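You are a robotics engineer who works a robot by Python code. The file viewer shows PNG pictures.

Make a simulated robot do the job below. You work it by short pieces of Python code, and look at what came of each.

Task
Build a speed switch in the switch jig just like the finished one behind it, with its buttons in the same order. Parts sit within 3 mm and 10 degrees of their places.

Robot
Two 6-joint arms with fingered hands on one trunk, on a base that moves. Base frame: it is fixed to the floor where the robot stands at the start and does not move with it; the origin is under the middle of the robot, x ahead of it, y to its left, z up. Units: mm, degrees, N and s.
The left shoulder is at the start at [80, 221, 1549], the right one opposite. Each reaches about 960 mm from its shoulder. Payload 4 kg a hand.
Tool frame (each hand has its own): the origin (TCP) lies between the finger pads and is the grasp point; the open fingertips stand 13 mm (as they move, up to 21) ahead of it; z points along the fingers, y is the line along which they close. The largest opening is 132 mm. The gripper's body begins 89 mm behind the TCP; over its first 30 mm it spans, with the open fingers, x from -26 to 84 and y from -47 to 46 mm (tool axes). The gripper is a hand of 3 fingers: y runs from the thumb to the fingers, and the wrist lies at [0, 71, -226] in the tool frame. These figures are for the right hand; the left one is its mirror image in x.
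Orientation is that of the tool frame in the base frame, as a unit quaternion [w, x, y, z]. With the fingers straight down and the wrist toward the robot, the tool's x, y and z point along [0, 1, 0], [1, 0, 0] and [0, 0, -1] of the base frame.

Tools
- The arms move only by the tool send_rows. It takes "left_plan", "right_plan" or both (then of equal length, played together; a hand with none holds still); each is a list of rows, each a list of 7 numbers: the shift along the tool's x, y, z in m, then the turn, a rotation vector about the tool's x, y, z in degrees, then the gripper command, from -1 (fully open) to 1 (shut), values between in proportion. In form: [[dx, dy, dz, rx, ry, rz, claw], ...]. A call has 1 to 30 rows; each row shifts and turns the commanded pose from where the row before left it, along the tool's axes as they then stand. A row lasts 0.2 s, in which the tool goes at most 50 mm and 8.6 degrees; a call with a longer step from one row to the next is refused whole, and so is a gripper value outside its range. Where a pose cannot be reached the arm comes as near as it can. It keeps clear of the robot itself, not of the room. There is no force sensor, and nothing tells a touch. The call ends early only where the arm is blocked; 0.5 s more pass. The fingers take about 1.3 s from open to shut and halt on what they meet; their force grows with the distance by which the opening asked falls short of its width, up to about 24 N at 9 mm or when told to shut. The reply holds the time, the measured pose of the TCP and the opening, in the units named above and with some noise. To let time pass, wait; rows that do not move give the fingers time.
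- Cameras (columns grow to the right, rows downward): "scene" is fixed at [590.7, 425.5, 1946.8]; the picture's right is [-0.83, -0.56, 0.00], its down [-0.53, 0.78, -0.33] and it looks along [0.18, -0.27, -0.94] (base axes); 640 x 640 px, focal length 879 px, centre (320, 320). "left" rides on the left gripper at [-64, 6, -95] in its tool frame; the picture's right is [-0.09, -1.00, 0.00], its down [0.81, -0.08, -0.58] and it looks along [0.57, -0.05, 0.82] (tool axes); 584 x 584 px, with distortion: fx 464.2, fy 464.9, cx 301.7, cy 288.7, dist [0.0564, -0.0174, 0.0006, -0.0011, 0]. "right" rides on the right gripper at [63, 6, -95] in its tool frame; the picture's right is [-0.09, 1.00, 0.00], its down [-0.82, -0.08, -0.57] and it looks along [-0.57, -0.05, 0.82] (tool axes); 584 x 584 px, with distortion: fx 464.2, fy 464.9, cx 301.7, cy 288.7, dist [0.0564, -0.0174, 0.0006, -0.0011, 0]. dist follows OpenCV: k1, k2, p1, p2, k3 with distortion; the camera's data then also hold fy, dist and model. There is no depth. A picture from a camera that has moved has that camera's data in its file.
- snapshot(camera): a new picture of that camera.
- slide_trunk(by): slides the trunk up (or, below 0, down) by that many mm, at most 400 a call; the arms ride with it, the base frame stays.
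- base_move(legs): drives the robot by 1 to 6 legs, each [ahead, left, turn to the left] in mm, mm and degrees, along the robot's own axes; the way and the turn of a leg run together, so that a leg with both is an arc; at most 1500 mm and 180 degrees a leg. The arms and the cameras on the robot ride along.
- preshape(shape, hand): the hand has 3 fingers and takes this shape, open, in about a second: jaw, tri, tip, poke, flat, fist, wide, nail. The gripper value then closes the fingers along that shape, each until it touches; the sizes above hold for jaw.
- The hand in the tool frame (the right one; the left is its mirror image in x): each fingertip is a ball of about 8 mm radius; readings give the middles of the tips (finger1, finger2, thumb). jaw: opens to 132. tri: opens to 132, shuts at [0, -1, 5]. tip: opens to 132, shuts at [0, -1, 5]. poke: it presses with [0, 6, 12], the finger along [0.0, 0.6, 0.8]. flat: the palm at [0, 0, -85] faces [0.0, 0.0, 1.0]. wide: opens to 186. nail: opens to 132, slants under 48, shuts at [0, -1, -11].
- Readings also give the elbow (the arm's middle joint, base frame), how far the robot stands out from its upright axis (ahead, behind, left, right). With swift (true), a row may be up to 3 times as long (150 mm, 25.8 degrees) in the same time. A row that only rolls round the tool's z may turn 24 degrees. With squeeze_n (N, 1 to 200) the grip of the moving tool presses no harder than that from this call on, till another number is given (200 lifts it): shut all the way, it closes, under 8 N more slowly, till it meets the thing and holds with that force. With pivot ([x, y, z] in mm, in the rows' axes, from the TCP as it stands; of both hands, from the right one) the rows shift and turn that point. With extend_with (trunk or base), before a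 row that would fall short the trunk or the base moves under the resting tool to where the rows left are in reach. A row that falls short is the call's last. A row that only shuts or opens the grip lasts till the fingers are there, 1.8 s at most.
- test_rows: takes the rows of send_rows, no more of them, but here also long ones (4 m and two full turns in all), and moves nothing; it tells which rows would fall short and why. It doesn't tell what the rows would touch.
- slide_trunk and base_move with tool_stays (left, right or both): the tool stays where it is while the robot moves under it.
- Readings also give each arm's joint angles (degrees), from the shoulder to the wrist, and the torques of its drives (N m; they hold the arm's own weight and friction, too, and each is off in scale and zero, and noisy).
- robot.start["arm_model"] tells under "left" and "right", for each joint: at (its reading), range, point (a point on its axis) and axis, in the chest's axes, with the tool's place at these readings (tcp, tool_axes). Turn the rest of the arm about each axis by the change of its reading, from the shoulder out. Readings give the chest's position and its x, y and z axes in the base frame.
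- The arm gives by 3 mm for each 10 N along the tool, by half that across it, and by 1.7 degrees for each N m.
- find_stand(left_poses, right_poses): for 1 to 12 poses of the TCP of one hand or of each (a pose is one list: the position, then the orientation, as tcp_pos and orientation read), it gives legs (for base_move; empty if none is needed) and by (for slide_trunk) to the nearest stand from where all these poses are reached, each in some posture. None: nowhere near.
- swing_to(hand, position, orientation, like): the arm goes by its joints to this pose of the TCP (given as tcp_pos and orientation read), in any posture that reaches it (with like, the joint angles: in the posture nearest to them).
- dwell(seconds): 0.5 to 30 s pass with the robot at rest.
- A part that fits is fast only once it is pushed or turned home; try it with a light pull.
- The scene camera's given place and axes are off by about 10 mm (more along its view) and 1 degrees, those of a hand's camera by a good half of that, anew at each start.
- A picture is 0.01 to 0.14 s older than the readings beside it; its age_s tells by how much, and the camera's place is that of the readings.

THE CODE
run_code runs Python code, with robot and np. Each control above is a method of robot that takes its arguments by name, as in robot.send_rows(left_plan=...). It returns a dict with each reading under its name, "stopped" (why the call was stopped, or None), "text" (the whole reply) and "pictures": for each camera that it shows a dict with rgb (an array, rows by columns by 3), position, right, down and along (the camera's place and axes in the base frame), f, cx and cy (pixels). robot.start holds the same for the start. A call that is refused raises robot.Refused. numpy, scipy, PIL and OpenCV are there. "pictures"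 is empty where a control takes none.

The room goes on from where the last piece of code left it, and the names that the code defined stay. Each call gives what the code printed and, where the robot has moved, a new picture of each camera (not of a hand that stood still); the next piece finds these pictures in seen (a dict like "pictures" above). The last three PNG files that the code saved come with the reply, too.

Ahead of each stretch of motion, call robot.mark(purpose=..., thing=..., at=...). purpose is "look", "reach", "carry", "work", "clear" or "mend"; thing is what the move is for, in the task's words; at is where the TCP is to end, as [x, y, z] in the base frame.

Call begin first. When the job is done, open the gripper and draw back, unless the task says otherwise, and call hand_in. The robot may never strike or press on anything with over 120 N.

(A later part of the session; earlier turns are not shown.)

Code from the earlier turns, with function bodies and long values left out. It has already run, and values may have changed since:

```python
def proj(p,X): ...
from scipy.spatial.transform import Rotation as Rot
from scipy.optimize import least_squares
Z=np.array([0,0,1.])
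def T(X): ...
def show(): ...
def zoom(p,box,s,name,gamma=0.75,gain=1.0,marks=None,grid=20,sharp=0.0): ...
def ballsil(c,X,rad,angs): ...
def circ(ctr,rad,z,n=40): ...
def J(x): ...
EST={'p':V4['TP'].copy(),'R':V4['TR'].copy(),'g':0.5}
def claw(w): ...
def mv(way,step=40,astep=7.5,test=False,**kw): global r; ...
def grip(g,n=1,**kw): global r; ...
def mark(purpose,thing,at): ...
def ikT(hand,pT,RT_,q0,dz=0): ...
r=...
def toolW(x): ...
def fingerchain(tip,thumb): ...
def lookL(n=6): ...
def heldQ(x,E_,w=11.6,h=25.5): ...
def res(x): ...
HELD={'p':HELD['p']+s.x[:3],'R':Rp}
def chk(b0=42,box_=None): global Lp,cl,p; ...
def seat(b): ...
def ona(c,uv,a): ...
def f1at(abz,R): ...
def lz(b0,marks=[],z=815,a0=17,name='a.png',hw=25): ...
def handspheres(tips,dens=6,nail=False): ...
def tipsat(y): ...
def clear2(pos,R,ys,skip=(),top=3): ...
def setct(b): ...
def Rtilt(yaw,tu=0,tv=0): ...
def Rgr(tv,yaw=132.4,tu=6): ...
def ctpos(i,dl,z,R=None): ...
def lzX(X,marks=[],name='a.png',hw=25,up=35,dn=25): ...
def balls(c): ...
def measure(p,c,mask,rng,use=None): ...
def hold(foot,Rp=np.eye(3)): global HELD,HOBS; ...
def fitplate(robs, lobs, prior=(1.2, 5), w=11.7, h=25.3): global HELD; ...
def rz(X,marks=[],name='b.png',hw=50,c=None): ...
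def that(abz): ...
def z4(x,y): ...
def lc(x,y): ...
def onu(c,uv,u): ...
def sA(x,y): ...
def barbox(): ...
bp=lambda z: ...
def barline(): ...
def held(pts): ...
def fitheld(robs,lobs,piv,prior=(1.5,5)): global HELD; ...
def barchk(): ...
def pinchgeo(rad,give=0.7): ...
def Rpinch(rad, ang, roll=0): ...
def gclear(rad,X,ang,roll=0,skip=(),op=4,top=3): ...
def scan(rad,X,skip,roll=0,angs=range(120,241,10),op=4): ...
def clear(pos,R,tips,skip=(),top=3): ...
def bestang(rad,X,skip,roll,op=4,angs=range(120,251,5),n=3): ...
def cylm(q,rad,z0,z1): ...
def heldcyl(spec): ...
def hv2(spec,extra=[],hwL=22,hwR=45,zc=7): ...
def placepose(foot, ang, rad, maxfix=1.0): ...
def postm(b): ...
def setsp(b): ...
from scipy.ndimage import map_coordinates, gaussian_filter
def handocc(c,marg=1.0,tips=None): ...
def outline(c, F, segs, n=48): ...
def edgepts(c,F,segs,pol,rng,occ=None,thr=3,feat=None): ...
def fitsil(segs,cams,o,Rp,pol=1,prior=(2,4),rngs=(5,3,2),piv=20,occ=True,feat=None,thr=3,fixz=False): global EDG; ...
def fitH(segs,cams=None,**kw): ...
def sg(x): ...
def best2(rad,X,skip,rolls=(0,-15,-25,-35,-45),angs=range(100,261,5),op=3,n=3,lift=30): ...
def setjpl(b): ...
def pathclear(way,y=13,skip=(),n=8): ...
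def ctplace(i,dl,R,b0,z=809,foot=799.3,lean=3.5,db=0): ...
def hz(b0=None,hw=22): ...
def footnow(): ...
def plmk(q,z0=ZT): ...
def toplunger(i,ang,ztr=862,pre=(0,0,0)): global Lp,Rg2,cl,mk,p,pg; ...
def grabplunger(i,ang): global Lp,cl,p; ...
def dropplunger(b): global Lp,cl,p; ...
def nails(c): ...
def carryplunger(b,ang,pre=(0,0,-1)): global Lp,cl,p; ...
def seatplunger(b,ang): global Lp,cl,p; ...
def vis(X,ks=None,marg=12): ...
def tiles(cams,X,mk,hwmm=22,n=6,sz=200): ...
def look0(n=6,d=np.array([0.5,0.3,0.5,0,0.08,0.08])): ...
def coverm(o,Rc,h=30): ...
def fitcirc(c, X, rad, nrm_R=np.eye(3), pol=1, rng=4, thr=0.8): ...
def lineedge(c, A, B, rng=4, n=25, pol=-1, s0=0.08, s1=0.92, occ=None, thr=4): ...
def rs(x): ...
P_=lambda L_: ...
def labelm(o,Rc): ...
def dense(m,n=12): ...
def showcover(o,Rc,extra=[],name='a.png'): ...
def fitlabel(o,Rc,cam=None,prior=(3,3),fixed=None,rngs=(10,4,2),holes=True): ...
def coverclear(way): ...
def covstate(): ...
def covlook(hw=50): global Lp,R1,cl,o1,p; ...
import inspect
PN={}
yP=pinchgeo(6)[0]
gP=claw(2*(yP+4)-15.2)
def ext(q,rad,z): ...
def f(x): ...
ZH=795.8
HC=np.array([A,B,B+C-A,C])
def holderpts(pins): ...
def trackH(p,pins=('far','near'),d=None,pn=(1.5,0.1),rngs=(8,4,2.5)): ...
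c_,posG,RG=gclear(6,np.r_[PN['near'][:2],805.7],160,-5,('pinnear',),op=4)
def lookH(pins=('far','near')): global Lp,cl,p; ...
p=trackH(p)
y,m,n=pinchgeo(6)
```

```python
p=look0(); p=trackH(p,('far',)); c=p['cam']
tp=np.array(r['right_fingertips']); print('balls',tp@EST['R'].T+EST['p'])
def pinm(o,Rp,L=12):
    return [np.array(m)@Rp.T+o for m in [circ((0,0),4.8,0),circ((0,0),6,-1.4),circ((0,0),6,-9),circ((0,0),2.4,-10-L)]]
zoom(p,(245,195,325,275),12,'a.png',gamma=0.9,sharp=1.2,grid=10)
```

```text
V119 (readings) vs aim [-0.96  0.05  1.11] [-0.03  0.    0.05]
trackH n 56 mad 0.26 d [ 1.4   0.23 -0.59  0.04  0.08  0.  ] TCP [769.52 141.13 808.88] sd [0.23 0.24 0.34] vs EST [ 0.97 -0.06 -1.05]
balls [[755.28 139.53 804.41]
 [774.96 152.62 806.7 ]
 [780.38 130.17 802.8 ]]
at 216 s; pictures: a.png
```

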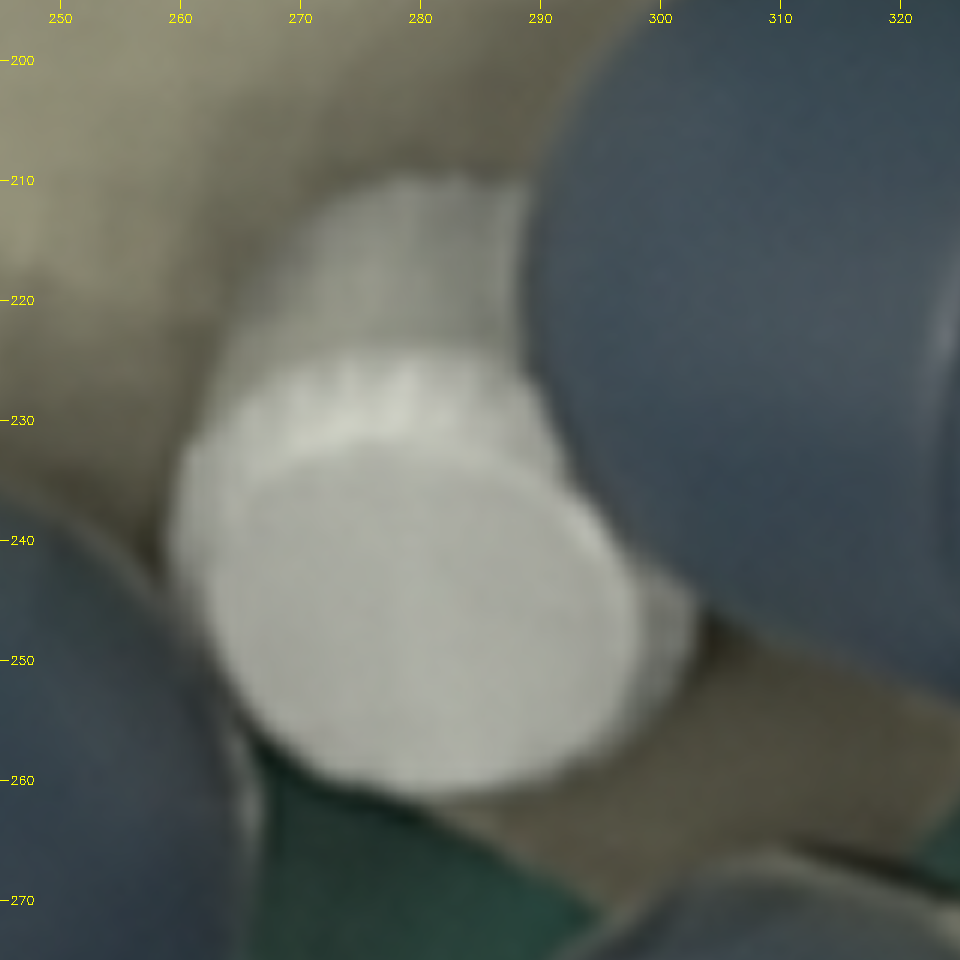

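```python
pts={'top':[(262.2,243.5),(264.5,236.5),(270,233),(277,231.7),(285,232.8),(292,236),(296.5,241.5),(298.2,248),(296.5,255),(290,259.5),(281,261.3),(272,259.5),(265,253)],
'ring':[(259,240),(261,231.5),(268,226),(278,224),(287,225.5),(303,247),(301,252)],'bot':[(282,209.5),(274,211.3),(268,216.5)]}
def f(x):
    Rp=Rot.from_rotvec(np.radians([x[3],x[4],0])).as_matrix(); o=[]
    for k,(rad,z) in dict(top=(4.8,0),ring=(6,-1.4),bot=(6,-8.9)).items():
        U=proj(c,circ((0,0),rad,z,720)@Rp.T+x[:3]); U0=U.mean(0)
        for q in pts[k]:
            dd=np.linalg.norm(U-q,axis=1); i=dd.argmin(); t=U[(i+1)%720]-U[i-1 if i else 719]; n=np.array([t[1],-t[0]])/np.linalg.norm(t); o.append((q-U[i])@n)
    return np.r_[o,(x[2]-806.3)/1]
s=least_squares(f,[766.5,137,806.2,0,8],diff_step=None,x_scale=1); print(s.x,np.std(s.fun))
Rp=Rot.from_rotvec(np.radians([s.x[3],s.x[4],0])).as_matrix(); hold(s.x[:3],Rp); print(HELD)
ax=Rp[:,2]; d_=(ax+Z)/2
mark('carry','pin',J((0,63,846)))
mv([(EST['p']+d_*4,EST['R'],1,2),(EST['p']+d_*16,EST['R'],1,6),(EST['p']+d_*16+[0,0,14],EST['R'],1,14)],squeeze_n=6)
p=look0(); p=trackH(p,('far',)); Lp=lookL(); cl=Lp['cam']
o,Rp=held([0,0,0]),EST['R']@HELD['R']
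rz(held([0,0,-8]),pinm(o,Rp),hw=70); lzX(held([0,0,-8]),pinm(o,Rp),name='a.png',hw=25,up=25,dn=25)
```

```text
[767.03 135.25 806.66   9.29   9.8 ] 0.3638277308851096
{'p': array([ 5.94, -2.74,  1.68]), 'R': array([[-0.72, -0.69, -0.06],
       [-0.68,  0.72, -0.15],
       [ 0.15, -0.06, -0.99]])}
t 217.6 stop None uvz [769.29 139.58 841.1 ] yaw 116.9 zdir [ -1.     5.89 -56.99] w 0.0 [[11.4, 3.6, 4.7], [-11.5, 4.2, 5.0], [0.3, -8.4, 3.9]] q [12.4, -5.0, 0.0, 118.3, -28.6, -91.6, -124.5] tq [3.32, 8.02, 1.38, 5.12, -0.68, 0.37, 0.14] chest [294.4, 175.1, 1348.9]
V120 (readings) vs aim [-0.92  0.58  1.31] [-0.03 -0.03 -0.06]
trackH n 63 mad 0.25 d [ 1.16 -0.5  -0.56  0.02  0.06  0.01] TCP [770.71 139.61 838.95] sd [0.27 0.27 0.43] vs EST [ 0.75 -0.82 -1.02]
L track 526 mad 0.25 [ 1.35 -0.78  1.07  0.21  0.24 -0.12]
at 218 s; pictures: scene, right, b.png, a.png
```

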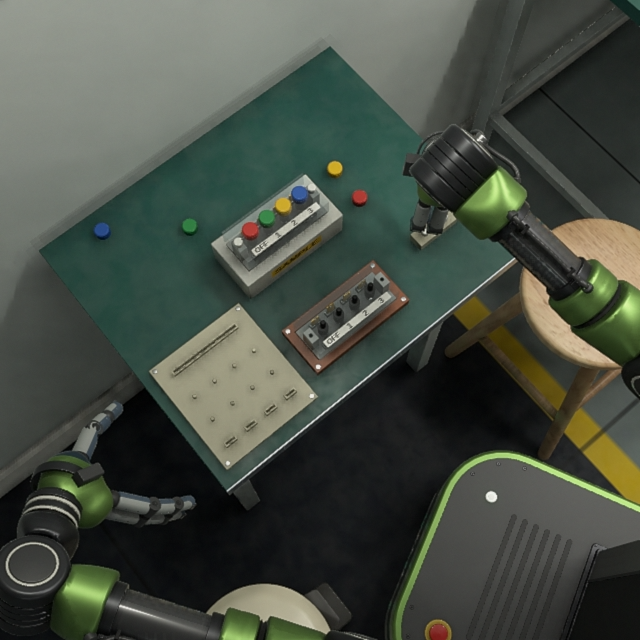

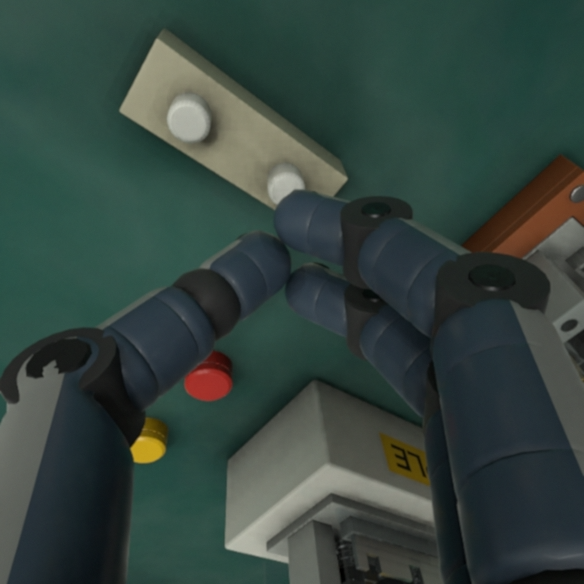

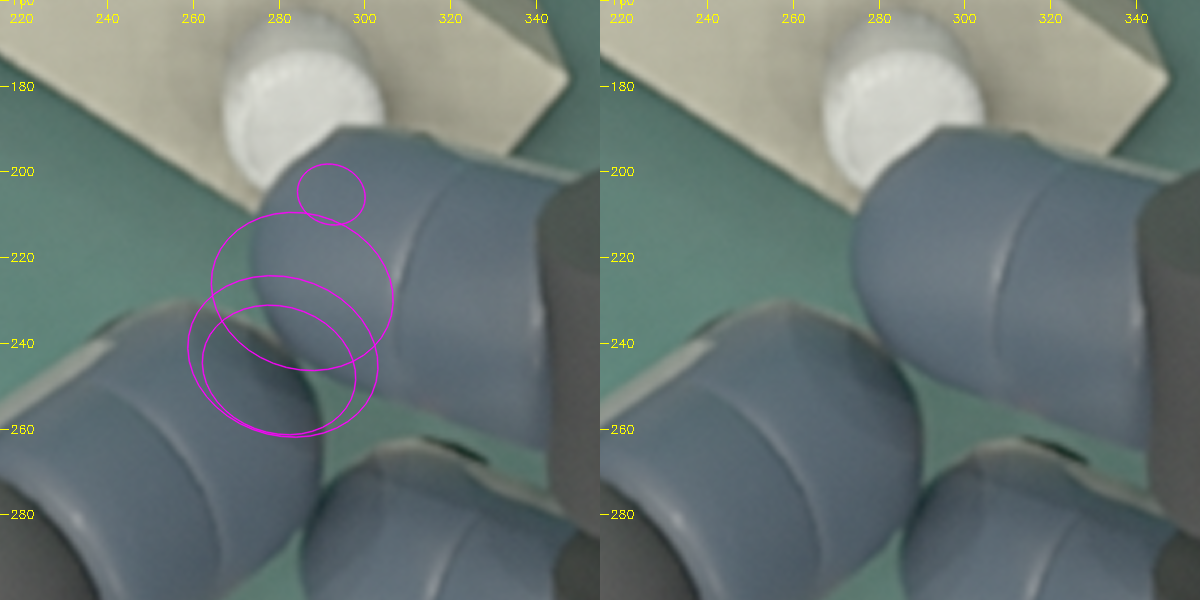

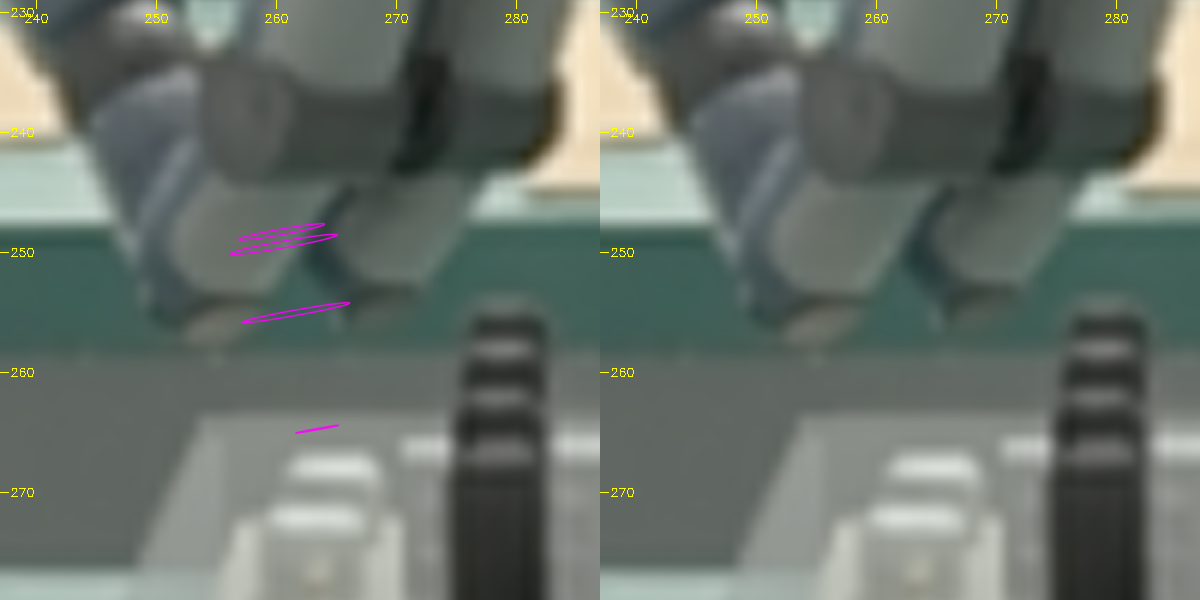

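```python
print(clear(EST['p'],EST['R'],tipsat(74),top=3))
mark('mend','pin',EST['p'])
r=robot.preshape(shape='nail',hand='right'); show()
grip(claw(18),squeeze_n=6)
p=look0(); p=trackH(p); Lp=lookL(); cl=Lp['cam']
lzX(EST['p']+[0,0,10],balls(cl),name='a.png',hw=45,up=45,dn=35)
```

```text
[(25.6, 'cover'), (27.3, 'pillarR'), (38.3, 'table')]
t 218.5 stop None uvz [769.45 139.73 840.8 ] yaw 116.9 zdir [ -1.     5.89 -56.99] w 130.9 [[12.1, 70.5, 5.8], [-11.7, 72.0, 6.4], [0.7, -69.9, 5.4]] q [12.4, -5.0, 0.0, 118.3, -28.6, -91.6, -124.5] tq [2.62, 7.53, 1.5, 5.61, -0.61, 0.48, 0.17] chest [294.5, 175.1, 1348.9]
t 221.2 stop None uvz [769.45 139.73 840.8 ] yaw 116.9 zdir [ -1.     5.89 -56.99] w 18.0 [[12.3, 17.0, -11.0], [-12.0, 16.5, -10.3], [-0.2, -18.2, -11.9]] q [12.4, -5.0, 0.0, 118.2, -28.6, -91.6, -124.5] tq [2.9, 7.0, 2.3, 5.26, -0.67, 0.58, 0.19] chest [294.5, 175.1, 1348.9]
V121 (readings) vs aim [-0.61  0.87  0.79] [-0.03  0.05  0.07]
trackH n 104 mad 0.43 d [ 0.59 -0.53  1.1  -0.01  0.04  0.19] TCP [770.16 139.73 840.37] sd [0.25 0.27 0.21] vs EST [ 0.06 -0.74  0.63]
L track 525 mad 0.24 [ 1.33 -0.71  1.15  0.21  0.24 -0.12]
at 221 s; pictures: scene, right, a.png
```

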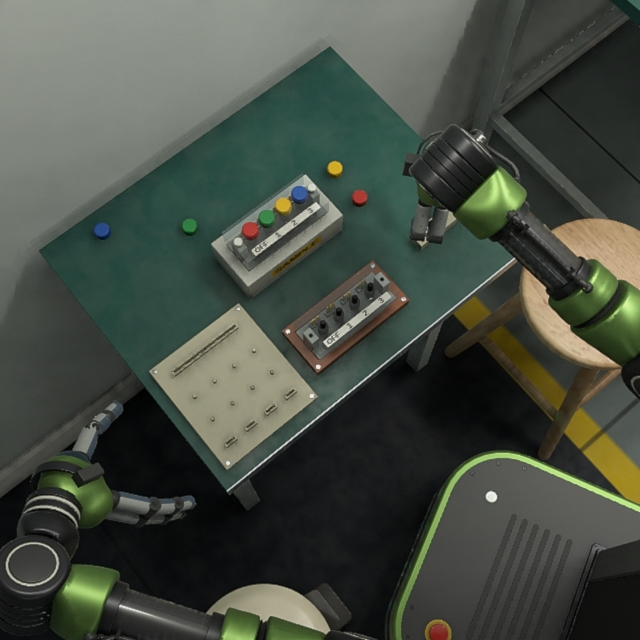

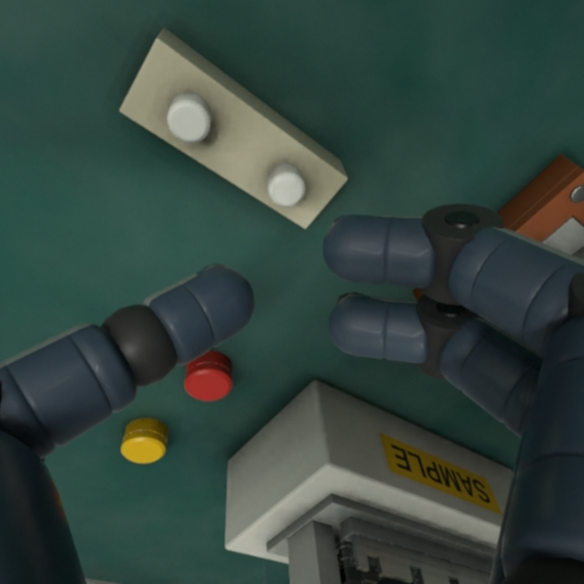

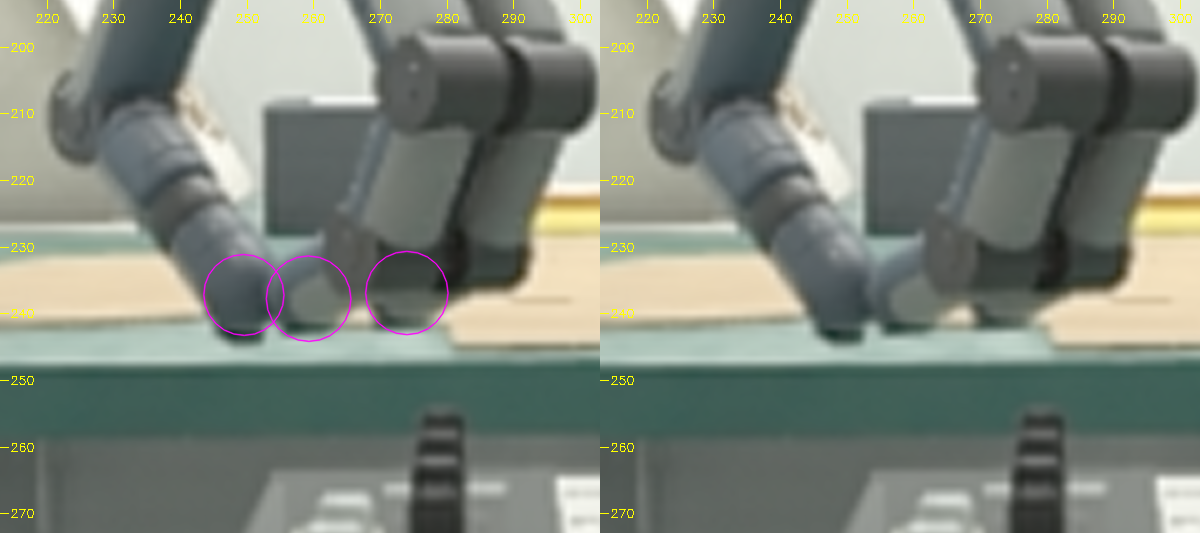

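```python
fingerchain_tip=fingerchain
NAILA={'f':72,'t':56}
def fingerchain(tip,thumb):
    if tip[2]>-2: return fingerchain_tip(tip,thumb)
    y=abs(tip[1]); s=-1 if thumb else 1
    a=np.radians(NAILA['t' if thumb else 'f']-(y-17)*(0.4 if thumb else 0.7)); L=22.5
    j1=np.array([tip[0],s*(y+L*np.sin(a)),tip[2]-L*np.cos(a)])
    j2=np.array([tip[0],s*((61 if thumb else 58)+(y-17)*.55),-48. if thumb else -45.])
    return np.array([tip,j1,j2,[tip[0],s*33,-88.]],float)
tp=np.array([[12,16.8,-10.7],[-12,16.8,-10.7],[0,-17.8,-11.7]])
c=p['cam']; mk=[]; mkL=[]
for i,t in enumerate(tp):
    ch=fingerchain(t,i==2)
    for X,rr in zip(ch[:3],(8,8.5,11)):
        mk.append(ballsil(c,toolW(X),rr,np.arange(0,361,15))); mkL.append(ballsil(cl,toolW(X),rr,np.arange(0,361,15)))
S_,Rr=handspheres(tp,nail=True); N_=toolW(S_[Rr<1]); mk+=[proj(c,x) for x in N_]
zoom(p,(0,180,584,480),2.1,'a.png',gamma=0.55,marks=mk,grid=50)
lzX(EST['p']+[0,0,10],mkL+[N_[i:i+1] for i in range(len(N_))],name='b.png',hw=40,up=40,dn=20)
```

```text
at 221 s; pictures: a.png, b.png
```

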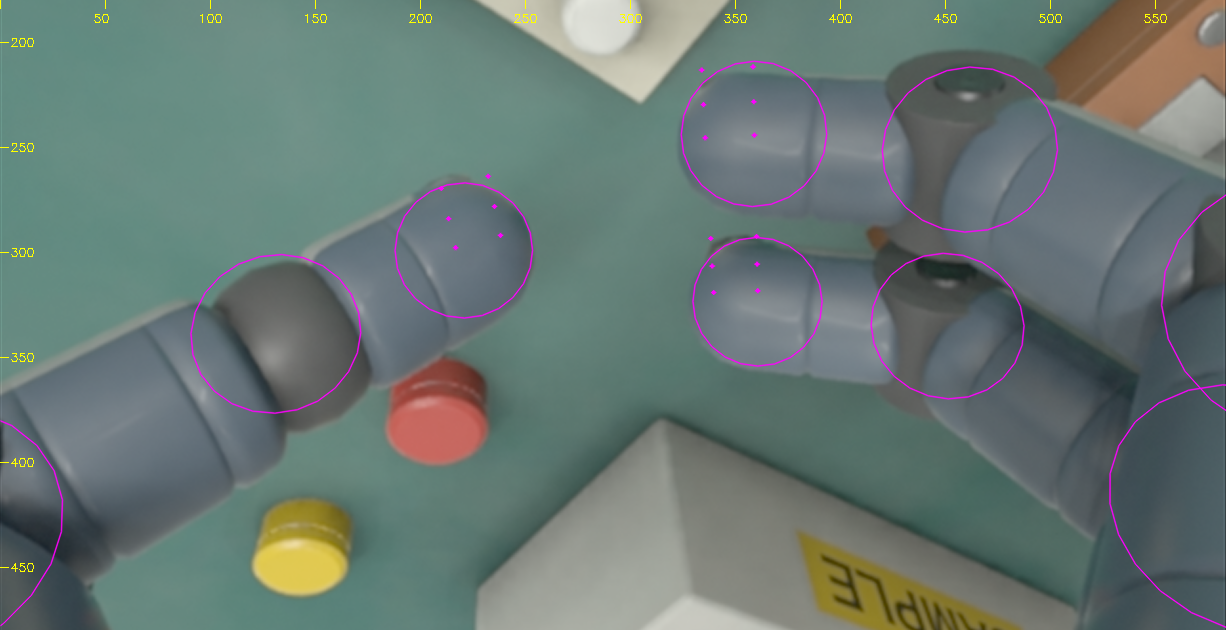

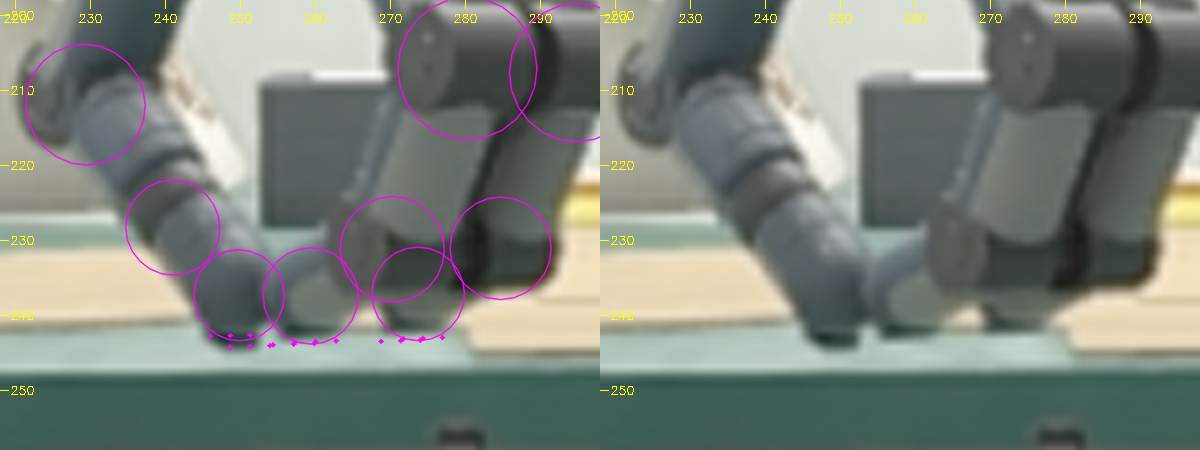

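```python
ZF,ZT=-11.4,-11.7
def pinchgeo(rad,give=0.7):
    D=2*(rad+8-give); dy=np.sqrt(D*D-144); y=(dy-0.8)/2
    f=np.array([12,y,ZF]); t=np.array([0,-y-0.8,ZT]); n=(f-t)/np.linalg.norm(f-t)
    return y,(f+t)/2,n
def tipsat(y): return np.array([[12,y,ZF],[-12,y,ZF],[0,-y-0.8,ZT]])
def gclear(rad,X,ang,roll=0,skip=(),op=4,top=3,pitch=0):
    y,m,n=pinchgeo(rad); R=Rpinch(rad,ang,roll); N=np.array([np.cos(np.radians(ang)),np.sin(np.radians(ang)),0])
    R=Rot.from_rotvec(np.cross(Z,N)*np.radians(pitch)).as_matrix()@R   # pitch>0: finger lower than thumb
    pos=np.asarray(X)-R@m; d={}
    for tp in (np.array([[12,y,ZF],[-12,3,ZF],[0,-y-.8,ZT]]),tipsat(y+op)):
        for v,nm in clear(pos,R,tp,skip,top=6): d[nm]=min(d.get(nm,99),v)
    return sorted((v,nm) for nm,v in d.items())[:top],pos,R
for ang in (140,148,160):
  for roll,pitch in ((0,0),(-3,2),(-3,3)):
    c_,pos,R=gclear(6,np.r_[PN['near'][:2],805.0],ang,roll,('pinnear',),op=5,pitch=pitch)
    S_,Rr=handspheres(tipsat(yP+5),nail=True); N_=(S_[Rr<1]@R.T+pos).reshape(3,6,3)
    print(ang,roll,pitch,c_[:2],'nail low',N_[:,:,2].min(1)-.6,'thumb nail u',N_[2,0::2,0],'balls z',(tipsat(yP)@R.T+pos)[:,2],ikT('right',pos,R,r['right_joint angles'])[0][4:].round())
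```

```text
140 0 0 [(-0.4, 'holder'), (7.5, 'pinfar')] nail low [796.48 796.36 795.35] thumb nail u [779.49 775.36 771.22] balls z [805.   804.88 805.  ] [ -40.  -98. -102.]
140 -3 2 [(-0.2, 'holder'), (7.4, 'pinfar')] nail low [795.79 797.17 795.61] thumb nail u [780.03 775.9  771.77] balls z [804.54 805.91 805.46] [ -40.  -96. -100.]
140 -3 3 [(0.0, 'holder'), (7.6, 'pinfar')] nail low [795.53 797.09 795.85] thumb nail u [780.13 776.01 771.89] balls z [804.3  805.87 805.7 ] [-41. -95. -99.]
148 0 0 [(-0.4, 'holder'), (11.2, 'pinfar')] nail low [796.48 796.36 795.35] thumb nail u [780.59 776.74 772.89] balls z [805.   804.88 805.  ] [ -39.  -94. -109.]
148 -3 2 [(-0.2, 'holder'), (11.0, 'pinfar')] nail low [795.79 797.17 795.61] thumb nail u [781.09 777.25 773.41] balls z [804.54 805.91 805.46] [ -38.  -91. -106.]
148 -3 3 [(0.0, 'holder'), (11.1, 'pinfar')] nail low [795.53 797.09 795.85] thumb nail u [781.21 777.37 773.54] balls z [804.3  805.87 805.7 ] [ -39.  -90. -106.]
160 0 0 [(-0.4, 'holder'), (13.6, 'table')] nail low [796.48 796.36 795.35] thumb nail u [781.63 778.35 775.07] balls z [805.   804.88 805.  ] [ -35.  -86. -118.]
160 -3 2 [(-0.2, 'holder'), (13.9, 'table')] nail low [795.79 797.17 795.61] thumb nail u [782.07 778.8  775.53] balls z [804.54 805.91 805.46] [ -34.  -83. -117.]
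160 -3 3 [(0.0, 'holder'), (13.8, 'table')] nail low [795.53 797.09 795.85] thumb nail u [782.2  778.94 775.67] balls z [804.3  805.87 805.7 ] [ -35.  -82. -116.]
at 221 s; pictures: none, as the robot has not moved
```

```python
gN=claw(18)
c_,posG,RG=gclear(6,np.r_[PN['near'][:2],805.1],148,-3,('pinnear',),op=5,pitch=2)
mark('reach','pin',posG)
print(pathclear([(posG+[0,0,16],RG),(posG+[0,0,4],RG)],y=16.8))
mv([(posG+[0,0,16],RG,gN,15),(posG+[0,0,4],RG,gN,6)],astep=6)
lookH()
```

```text
[(8.8, 'pinnear'), (3.9, 'holder')]
t 222.6 stop None uvz [769.74 141.59 798.3 ] yaw 104.8 zdir [  3.06   1.85 -57.19] w 18.0 [[12.6, 17.0, -10.0], [-12.5, 16.1, -9.4], [-0.2, -18.2, -11.9]] q [7.7, -6.3, 0.0, 111.3, -38.2, -90.9, -106.9] tq [3.07, 6.51, 1.95, 4.91, -0.71, 0.52, 0.36] chest [294.4, 175.1, 1348.9]
V122 (readings) vs aim [-2.43  0.47 -0.99] [-0.08 -0.17  0.06]
trackH n 71 mad 0.59 d [ 1.24  0.52  2.37 -0.1  -0.12 -0.  ] TCP [768.48 141.64 798.96] sd [0.39 0.3  0.3 ] vs EST [ 1.14 -0.05  2.04]
L track 524 mad 0.24 [ 1.35 -0.81  1.13  0.22  0.25 -0.13]
pinch centre [762.94 137.86 810.13]
at 223 s; pictures: scene, right, b.png, a.png
```

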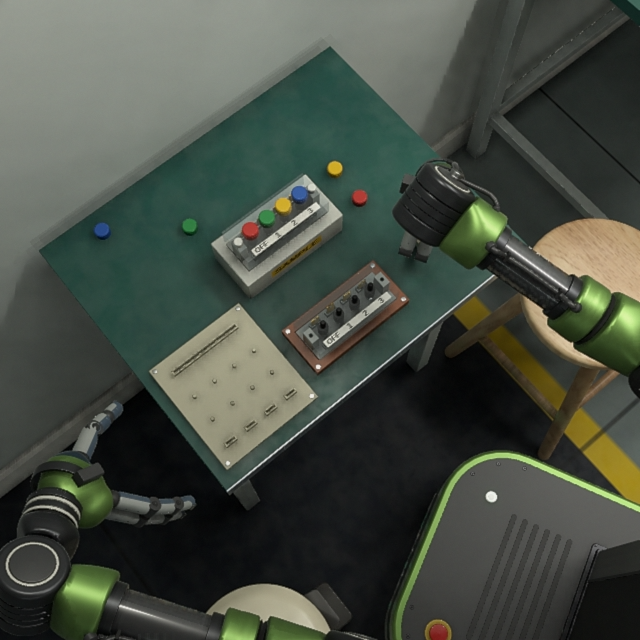

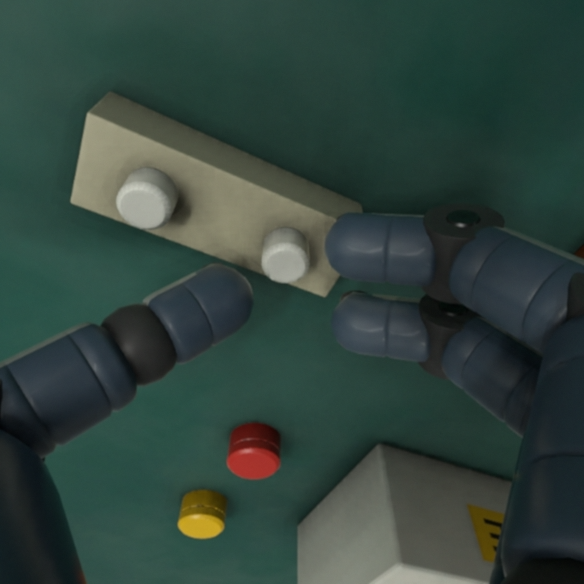

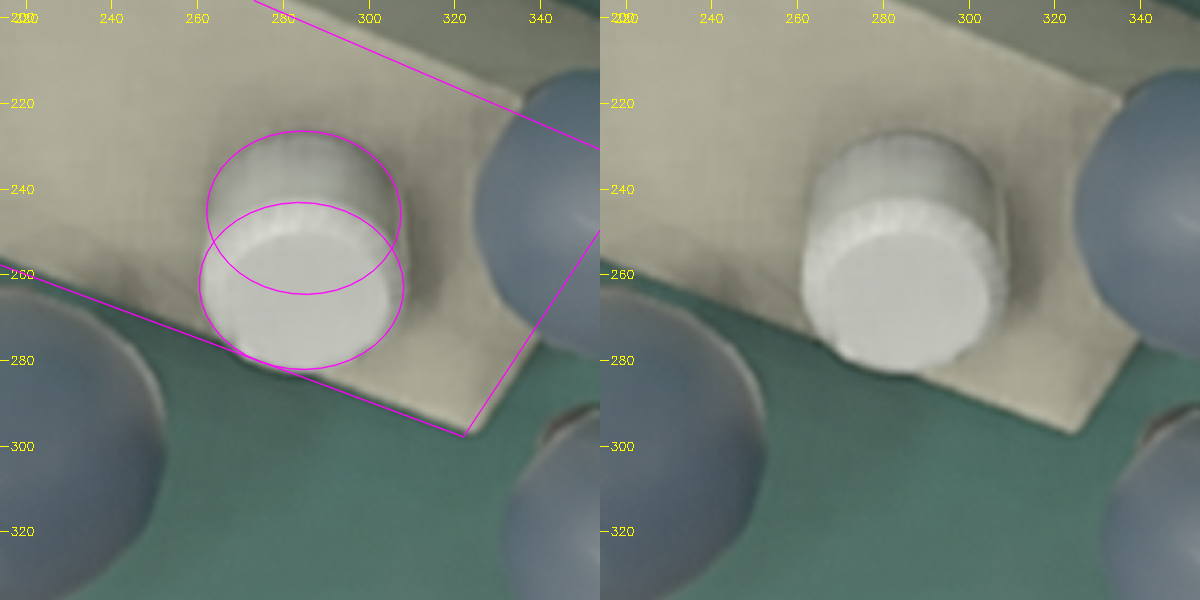

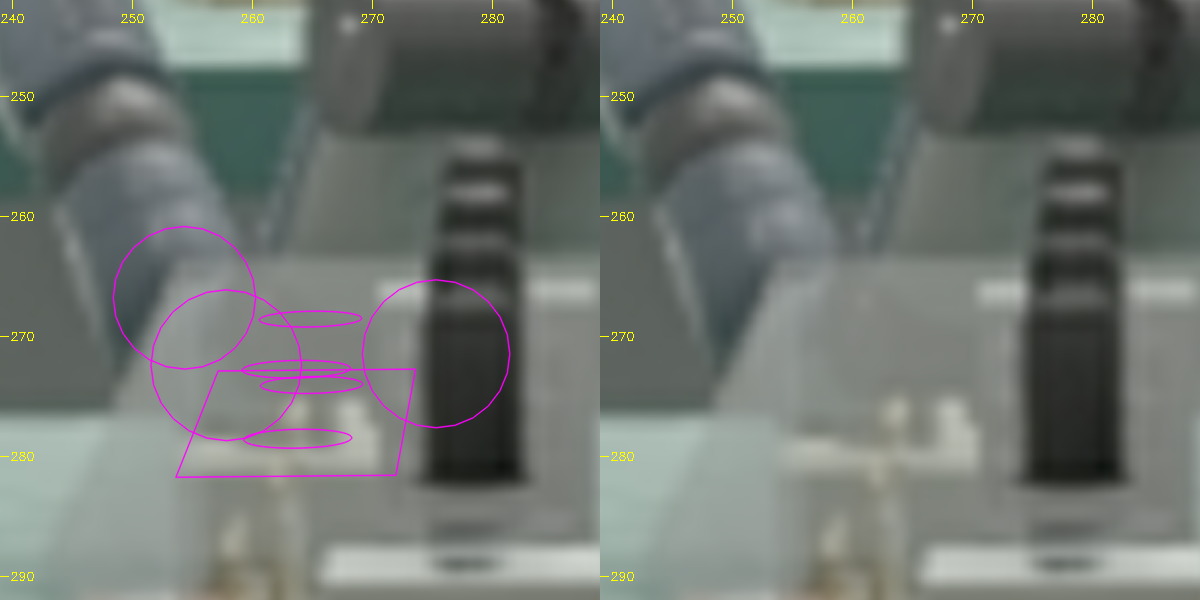

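```python
def holderpts(pins):
    Pm=[];Tn=[]; cp=EST['p']+EST['R']@np.array([63,6,-95.])
    for i in range(4):
        a_,b_=HC[i],HC[(i+1)%4]; t=(b_-a_)/np.linalg.norm(b_-a_); nrm=np.cross(t,Z); nrm*=np.sign(nrm@(a_-HC.mean(0)))
        for s_ in np.linspace(.06,.94,16): Pm.append(a_+(b_-a_)*s_); Tn.append(t)
    for k in pins:
        for t in np.linspace(0,2*np.pi,24,endpoint=False): Pm.append(PN[k]+[6*np.cos(t),6*np.sin(t),-1.4]); Tn.append([-np.sin(t),np.cos(t),0])
    return np.array(Pm),np.array(Tn)
for d0 in ([0.5,0.3,0.5,0,.05,.05],[1.2,0,1,0,0.05,0.05]):
    p=trackH(p,('far',),d=np.array(d0),rngs=(10,7,4,2.5))
mk=sum([cylm(PN[k][:2],6,ZH+1,804.6) for k in PN],[])+[HC[[0,1,2,3,0]],HC[[0,1,2,3,0]]-[0,0,14.1]]
zoom(p,(50,70,380,320),3.6,'a.png',gamma=0.7,marks=[proj(p['cam'],dense(m)) for m in mk],grid=20)
```

```text
trackH n 67 mad 0.25 d [ 3.62 -0.34  0.61  0.05  0.09  0.06] TCP [770.45 141.11 797.04] sd [0.23 0.23 0.32] vs EST [ 1.97 -0.53 -1.92]
trackH n 65 mad 0.21 d [ 3.84 -0.39  0.18  0.03  0.08  0.04] TCP [770.7  141.   796.62] sd [0.22 0.21 0.32] vs EST [ 0.25 -0.11 -0.42]
at 223 s; pictures: a.png
```

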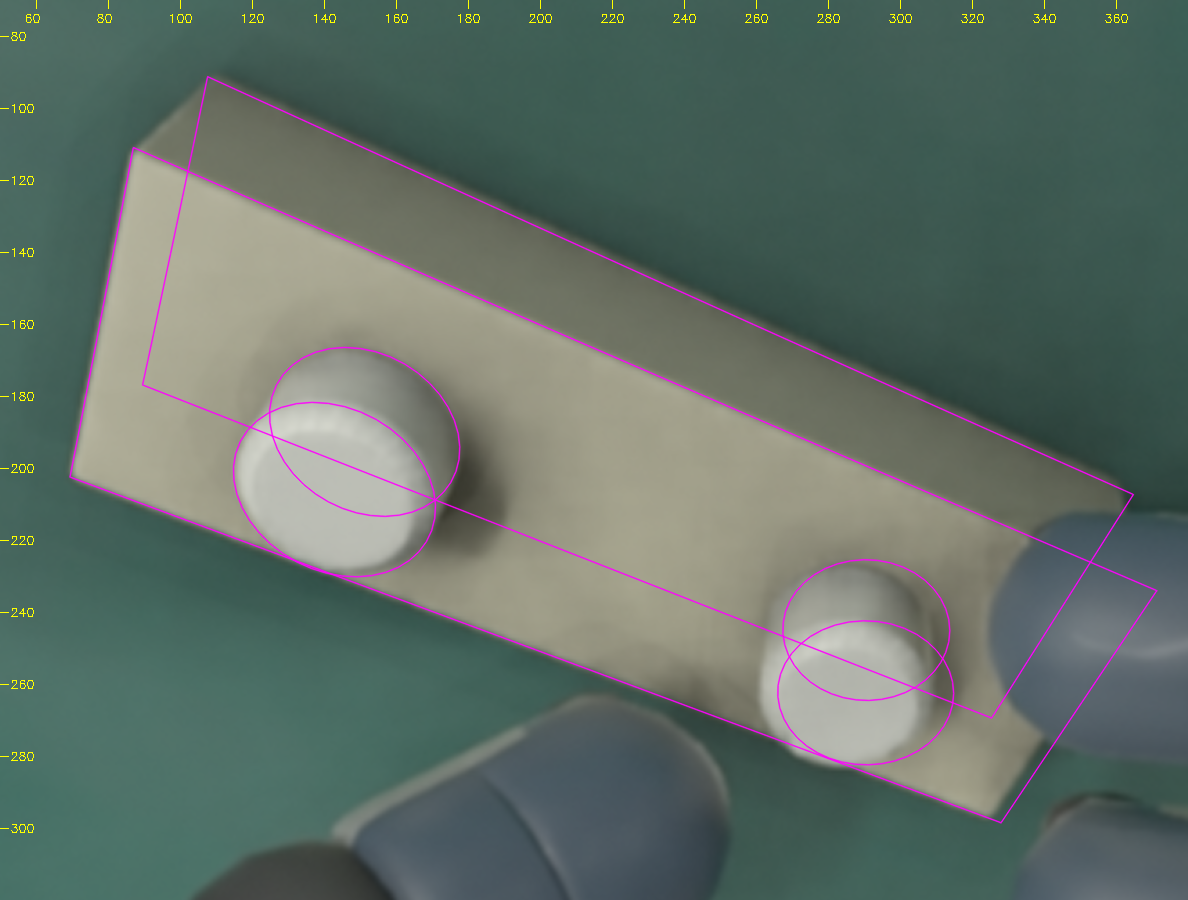

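```python
src=inspect.getsource(trackH).replace("handmask(p['tips'])","handmask(p['tips'],0.3)"); exec(src)
def holderpts(pins):
    Pm=[];Tn=[]
    for i in range(4):
        a_,b_=HC[i],HC[(i+1)%4]; t=(b_-a_)/np.linalg.norm(b_-a_); L_=np.linalg.norm(b_-a_)
        for s_ in np.linspace(1.2,L_-1.2,30 if L_<30 else 18): Pm.append(a_+t*s_); Tn.append(t)
    for k in pins:
        for t in np.linspace(0,2*np.pi,24,endpoint=False): Pm.append(PN[k]+[6*np.cos(t),6*np.sin(t),-1.4]); Tn.append([-np.sin(t),np.cos(t),0])
    return np.array(Pm),np.array(Tn)
p=trackH(p,(),d=np.array([2.5,0,1.2,0,.05,.05]),rngs=(8,5,3,2.5))
def pincirc(c,o,Rp,spec,occ,rng,thr=1.2):
    g=gaussian_filter(np.sqrt(c['rgb'].astype(float).mean(2))*16,0.7); out=[]; ts=np.arange(-rng,rng+.01,.25)
    e=(c['position']-o)@Rp; az=np.arctan2(e[1],e[0])
    for rad,z,span in spec:
        for t in az+np.radians(np.linspace(-span,span,int(span/6))):
            L_=np.array([rad*np.cos(t),rad*np.sin(t),z]); u=proj(c,Rp@L_+o); tn=proj(c,Rp@(L_+0.1*np.array([-np.sin(t),np.cos(t),0]))+o)-u; n=np.array([tn[1],-tn[0]])/np.linalg.norm(tn); Q=u+ts[:,None]*n
            if Q.min()<2 or Q.max()>581 or (occ is not None and occ[np.round(Q[:,1]).astype(int),np.round(Q[:,0]).astype(int)][np.abs(ts)<=1.5].any()): continue
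            v=np.abs(np.gradient(map_coordinates(g,[Q[:,1],Q[:,0]],order=3,prefilter=False),ts)); k=np.argmax(v*np.exp(-(ts/rng)**2*.5))
            if 0<k<len(ts)-1 and v[k]>thr: out.append((L_,n,Q[k]))
    return out
def fitcirc(cams,o,Rp,spec,prior=(1.5,1.5,4),rngs=(4,3,2,2),occ=True):
    o0=np.array(o,float); x=np.zeros(5); occs=[handocc(c,0.2) if occ else None for c in cams]
    pose=lambda x:(o0+x[:3],Rot.from_rotvec(np.radians([x[3],x[4],0])).as_matrix()@Rp)
    for rng in rngs:
        E=[pincirc(c,*pose(x),spec,oc,rng) for c,oc in zip(cams,occs)]
        def res(x):
            oo,R=pose(x)
            return np.concatenate([((np.atleast_2d(proj(c,np.array([k[0] for k in e])@R.T+oo))-np.array([k[2] for k in e]))*np.array([k[1] for k in e])).sum(1)/0.6 for c,e in zip(cams,E) if e]+[x/np.array([prior[0],prior[0],prior[1],prior[2],prior[2]])])
        s=least_squares(res,x,loss='soft_l1'); x=s.x
    print('circ n',[len(e) for e in E],'mad %.2f'%(np.median(np.abs(s.fun))*.6),'x',x,'sd',np.sqrt(np.diag(np.linalg.inv(s.jac.T@s.jac))))
    return pose(x)
HEAD=[(4.8,0,180),(6,-1.45,95),(6,-8.9,70)]
for k in PN:
    o,Rp=fitcirc([p['cam']],PN[k]+([0,-0.6,0] if k=='near' else 0),np.eye(3),HEAD,prior=(1.5,0.2,3),rngs=(5,3,2,2)); print(k,o,np.degrees(Rp[:2,2]))
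    if k=='near': oN,RN=o,Rp
y,m,n=pinchgeo(6); print('pinch centre',EST['p']+EST['R']@m)
mk=pinm(oN,RN)[:3]+[HC[[0,1,2,3,0]],HC[[0,1,2,3,0]]-[0,0,14.1]]+balls(p['cam'])
zoom(p,(50,70,400,340),3.4,'a.png',gamma=0.7,marks=[proj(p['cam'],dense(m)) if m.shape[1]==3 else m for m in mk],grid=20)
```

```text
trackH n 74 mad 0.25 d [ 3.16 -0.01  1.59  0.02  0.15  0.05] TCP [769.89 141.38 797.94] sd [0.28 0.23 0.22] vs EST [-0.81  0.38  1.32]
circ n [55] mad 0.29 x [-0.13  0.39  0.16 -0.68 -2.42] sd [0.15 0.04 0.24 0.71 0.68]
far [764.57 101.79 806.16] [-2.42  0.68]
circ n [56] mad 0.30 x [ 0.72  0.18  0.16  1.88 -1.87] sd [0.15 0.08 0.24 0.67 0.67]
near [765.02 136.98 806.16] [-1.87 -1.88]
pinch centre [764.41 137.57 809.12]
at 223 s; pictures: a.png
```

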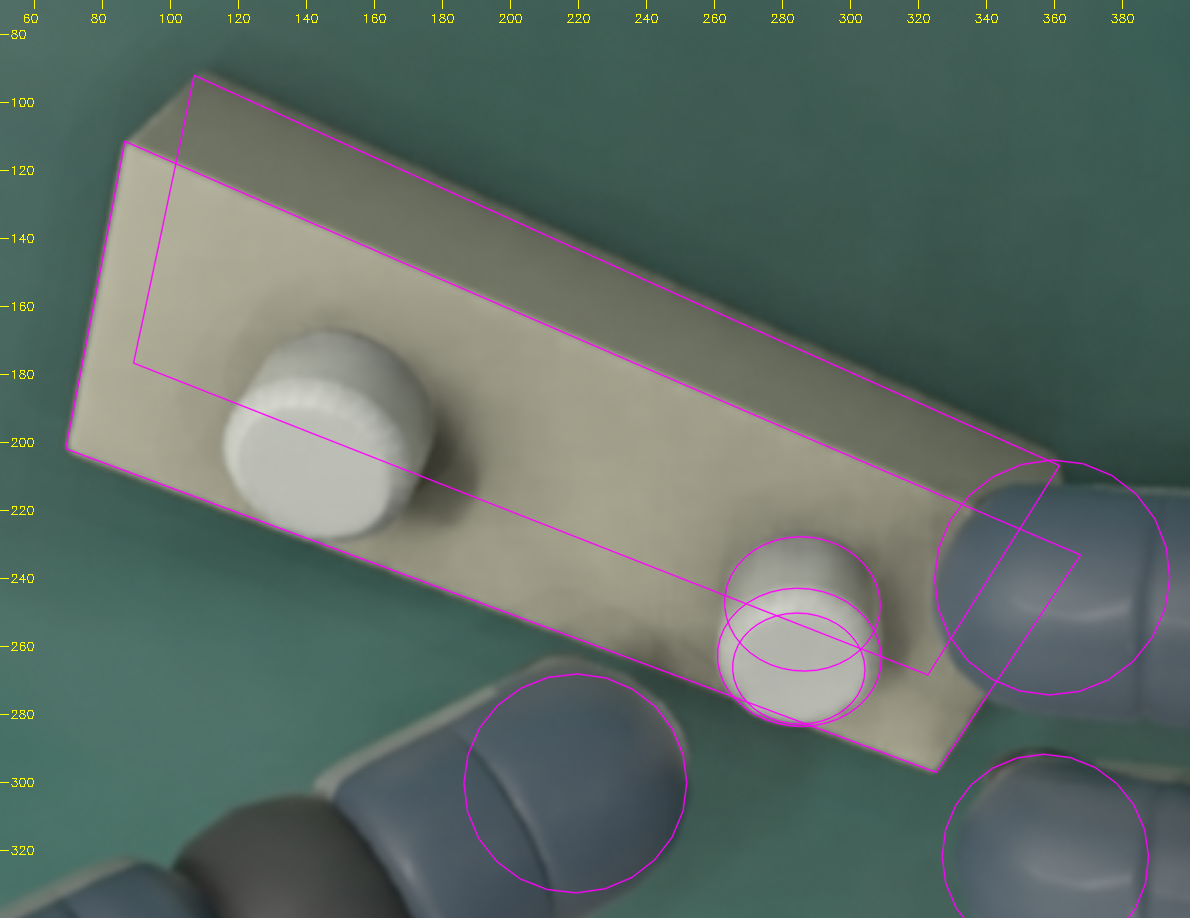

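```python
PN['near'][:2]=oN[:2]
def lookH(k='near',held_=False,show_=True):
    global p,Lp,cl,oN,RN
    p=look0(); p=trackH(p,(),rngs=(10,7,4,2.5)); p=trackH(p,(),d=p['d'].copy(),rngs=(4,2.5)); Lp=lookL(); cl=Lp['cam']
    y,m,n=pinchgeo(6); print('pinch centre',EST['p']+EST['R']@m)
    if held_: oN,RN=fitcirc([p['cam']],held([0,0,0]),EST['R']@HELD['R'],HEAD,prior=(1.0,1.0,5),rngs=(6,4,2,2))
    else: oN,RN=fitcirc([p['cam']],PN[k],np.eye(3),HEAD,prior=(1.5,0.2,4),rngs=(6,4,2,2))
    print('pin',oN,np.degrees(RN[:2,2]))
    mk=pinm(oN,RN)+[HC[[0,1,2,3,0]]]
    rz(oN,mk,hw=70)
    if held_: lzX(oN,mk,name='a.png',hw=25,up=20,dn=30)
c_,posG,RG=gclear(6,np.r_[PN['near'][:2],804.5],148,-3,('pinnear',),op=5,pitch=2)
mv([(posG,RG,gN,2.5)])
lookH()
```

```text
t 223.3 stop None uvz [769.52 141.63 793.7 ] yaw 104.8 zdir [  3.06   1.85 -57.19] w 18.0 [[12.6, 17.0, -10.0], [-12.5, 16.1, -9.4], [-0.2, -18.2, -11.9]] q [7.9, -6.3, 0.0, 110.6, -38.1, -90.2, -106.7] tq [3.2, 5.81, 2.3, 4.12, -0.56, 0.44, 0.2] chest [292.1, 175.4, 1349.2]
V123 (readings) vs aim [-1.09 -0.21  0.42] [-0.08 -0.27 -0.02]
trackH n 72 mad 0.24 d [1.84 0.2  1.04 0.01 0.21 0.07] TCP [770.51 140.5  794.12] sd [0.36 0.22 0.27] vs EST [ 1.11 -0.1   0.39]
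trackH n 71 mad 0.23 d [2.08 0.17 1.21 0.02 0.36 0.08] TCP [770.48 140.5  794.12] sd [0.33 0.22 0.26] vs EST [-0.03 -0.   -0.  ]
L track 525 mad 0.24 [ 1.5  -0.71  0.97  0.2   0.26 -0.13]
pinch centre [765.01 136.69 805.31]
circ n [56] mad 0.29 x [-0.02 -0.06  0.22  2.06 -1.48] sd [0.18 0.1  0.28 0.7  0.71]
pin [765.   136.93 806.22] [-1.48 -2.06]
at 223 s; pictures: scene, right, b.png
```

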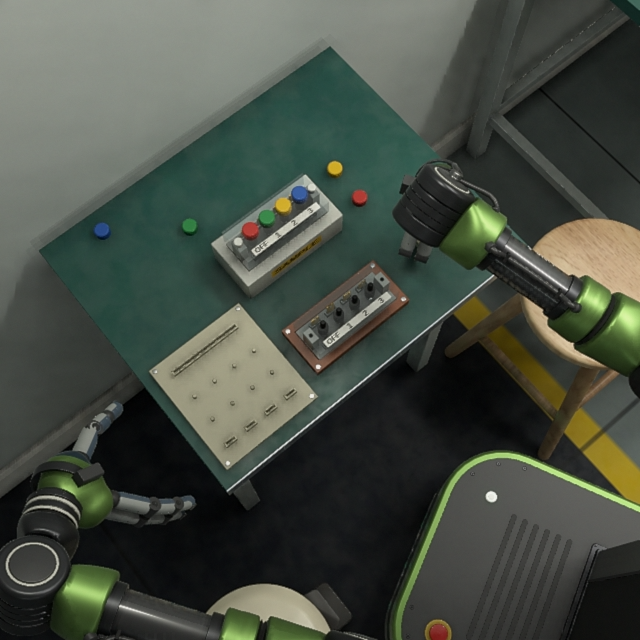

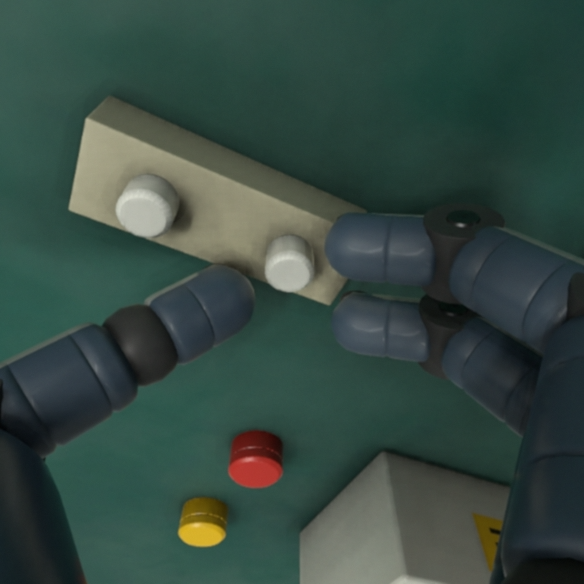

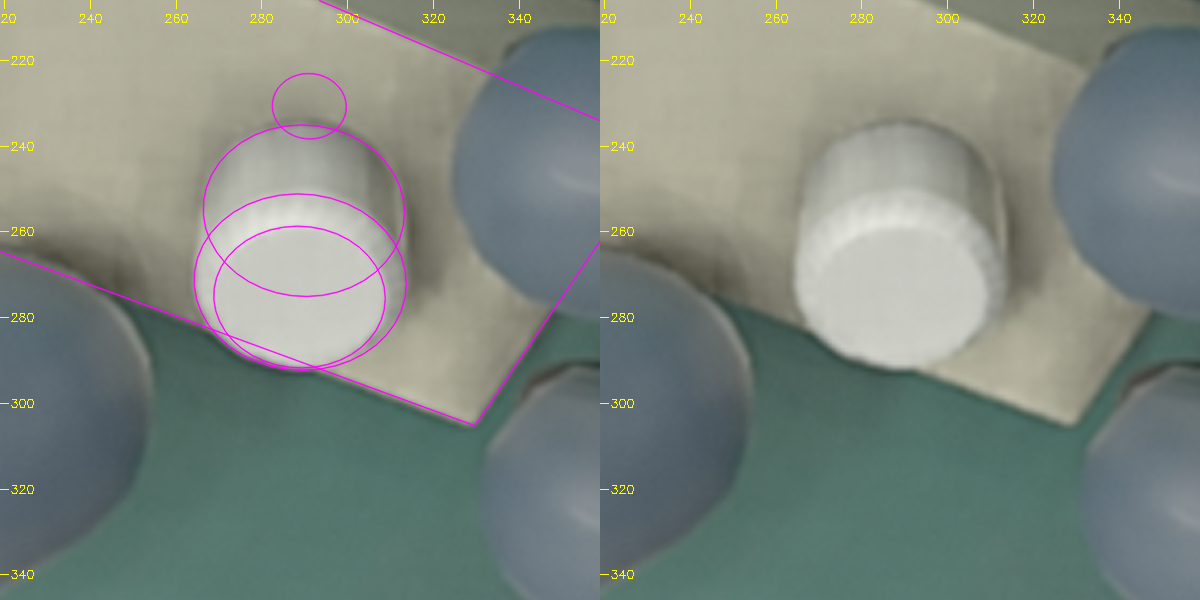

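```python
grip(1,squeeze_n=6)
lookH()
```

```text
t 224.1 stop None uvz [769.82 140.26 795.2 ] yaw 104.8 zdir [  3.11   1.75 -57.19] w 2.8 [[11.8, 12.3, -10.2], [-12.6, 8.9, -10.2], [-0.2, -11.5, -12.5]] q [7.9, -6.2, 0.0, 110.7, -38.2, -90.2, -106.7] tq [3.61, 5.28, 1.81, 2.84, -0.22, 0.3, 0.28] chest [291.9, 175.5, 1349.2]
V124 (readings) vs aim [-0.21  0.17  0.25] [-0.12 -0.28 -0.03]
trackH n 61 mad 0.30 d [ 1.5  -0.38  0.5   0.03  0.16  0.04] TCP [771.15 139.99 794.3 ] sd [0.28 0.23 0.26] vs EST [ 0.88 -0.67 -0.07]
trackH n 61 mad 0.24 d [ 1.67 -0.43  0.59  0.06  0.25  0.03] TCP [771.16 139.97 794.29] sd [0.26 0.23 0.24] vs EST [ 0.01 -0.01 -0.01]
L track 524 mad 0.24 [ 1.44 -0.83  1.1   0.2   0.26 -0.13]
pinch centre [765.67 136.19 805.48]
circ n [41] mad 0.24 x [ 0.67 -0.2   0.05  2.34 -1.4 ] sd [0.13 0.07 0.19 0.81 0.84]
pin [765.69 136.78 806.05] [-1.4  -2.34]
at 224 s; pictures: scene, right, b.png
```

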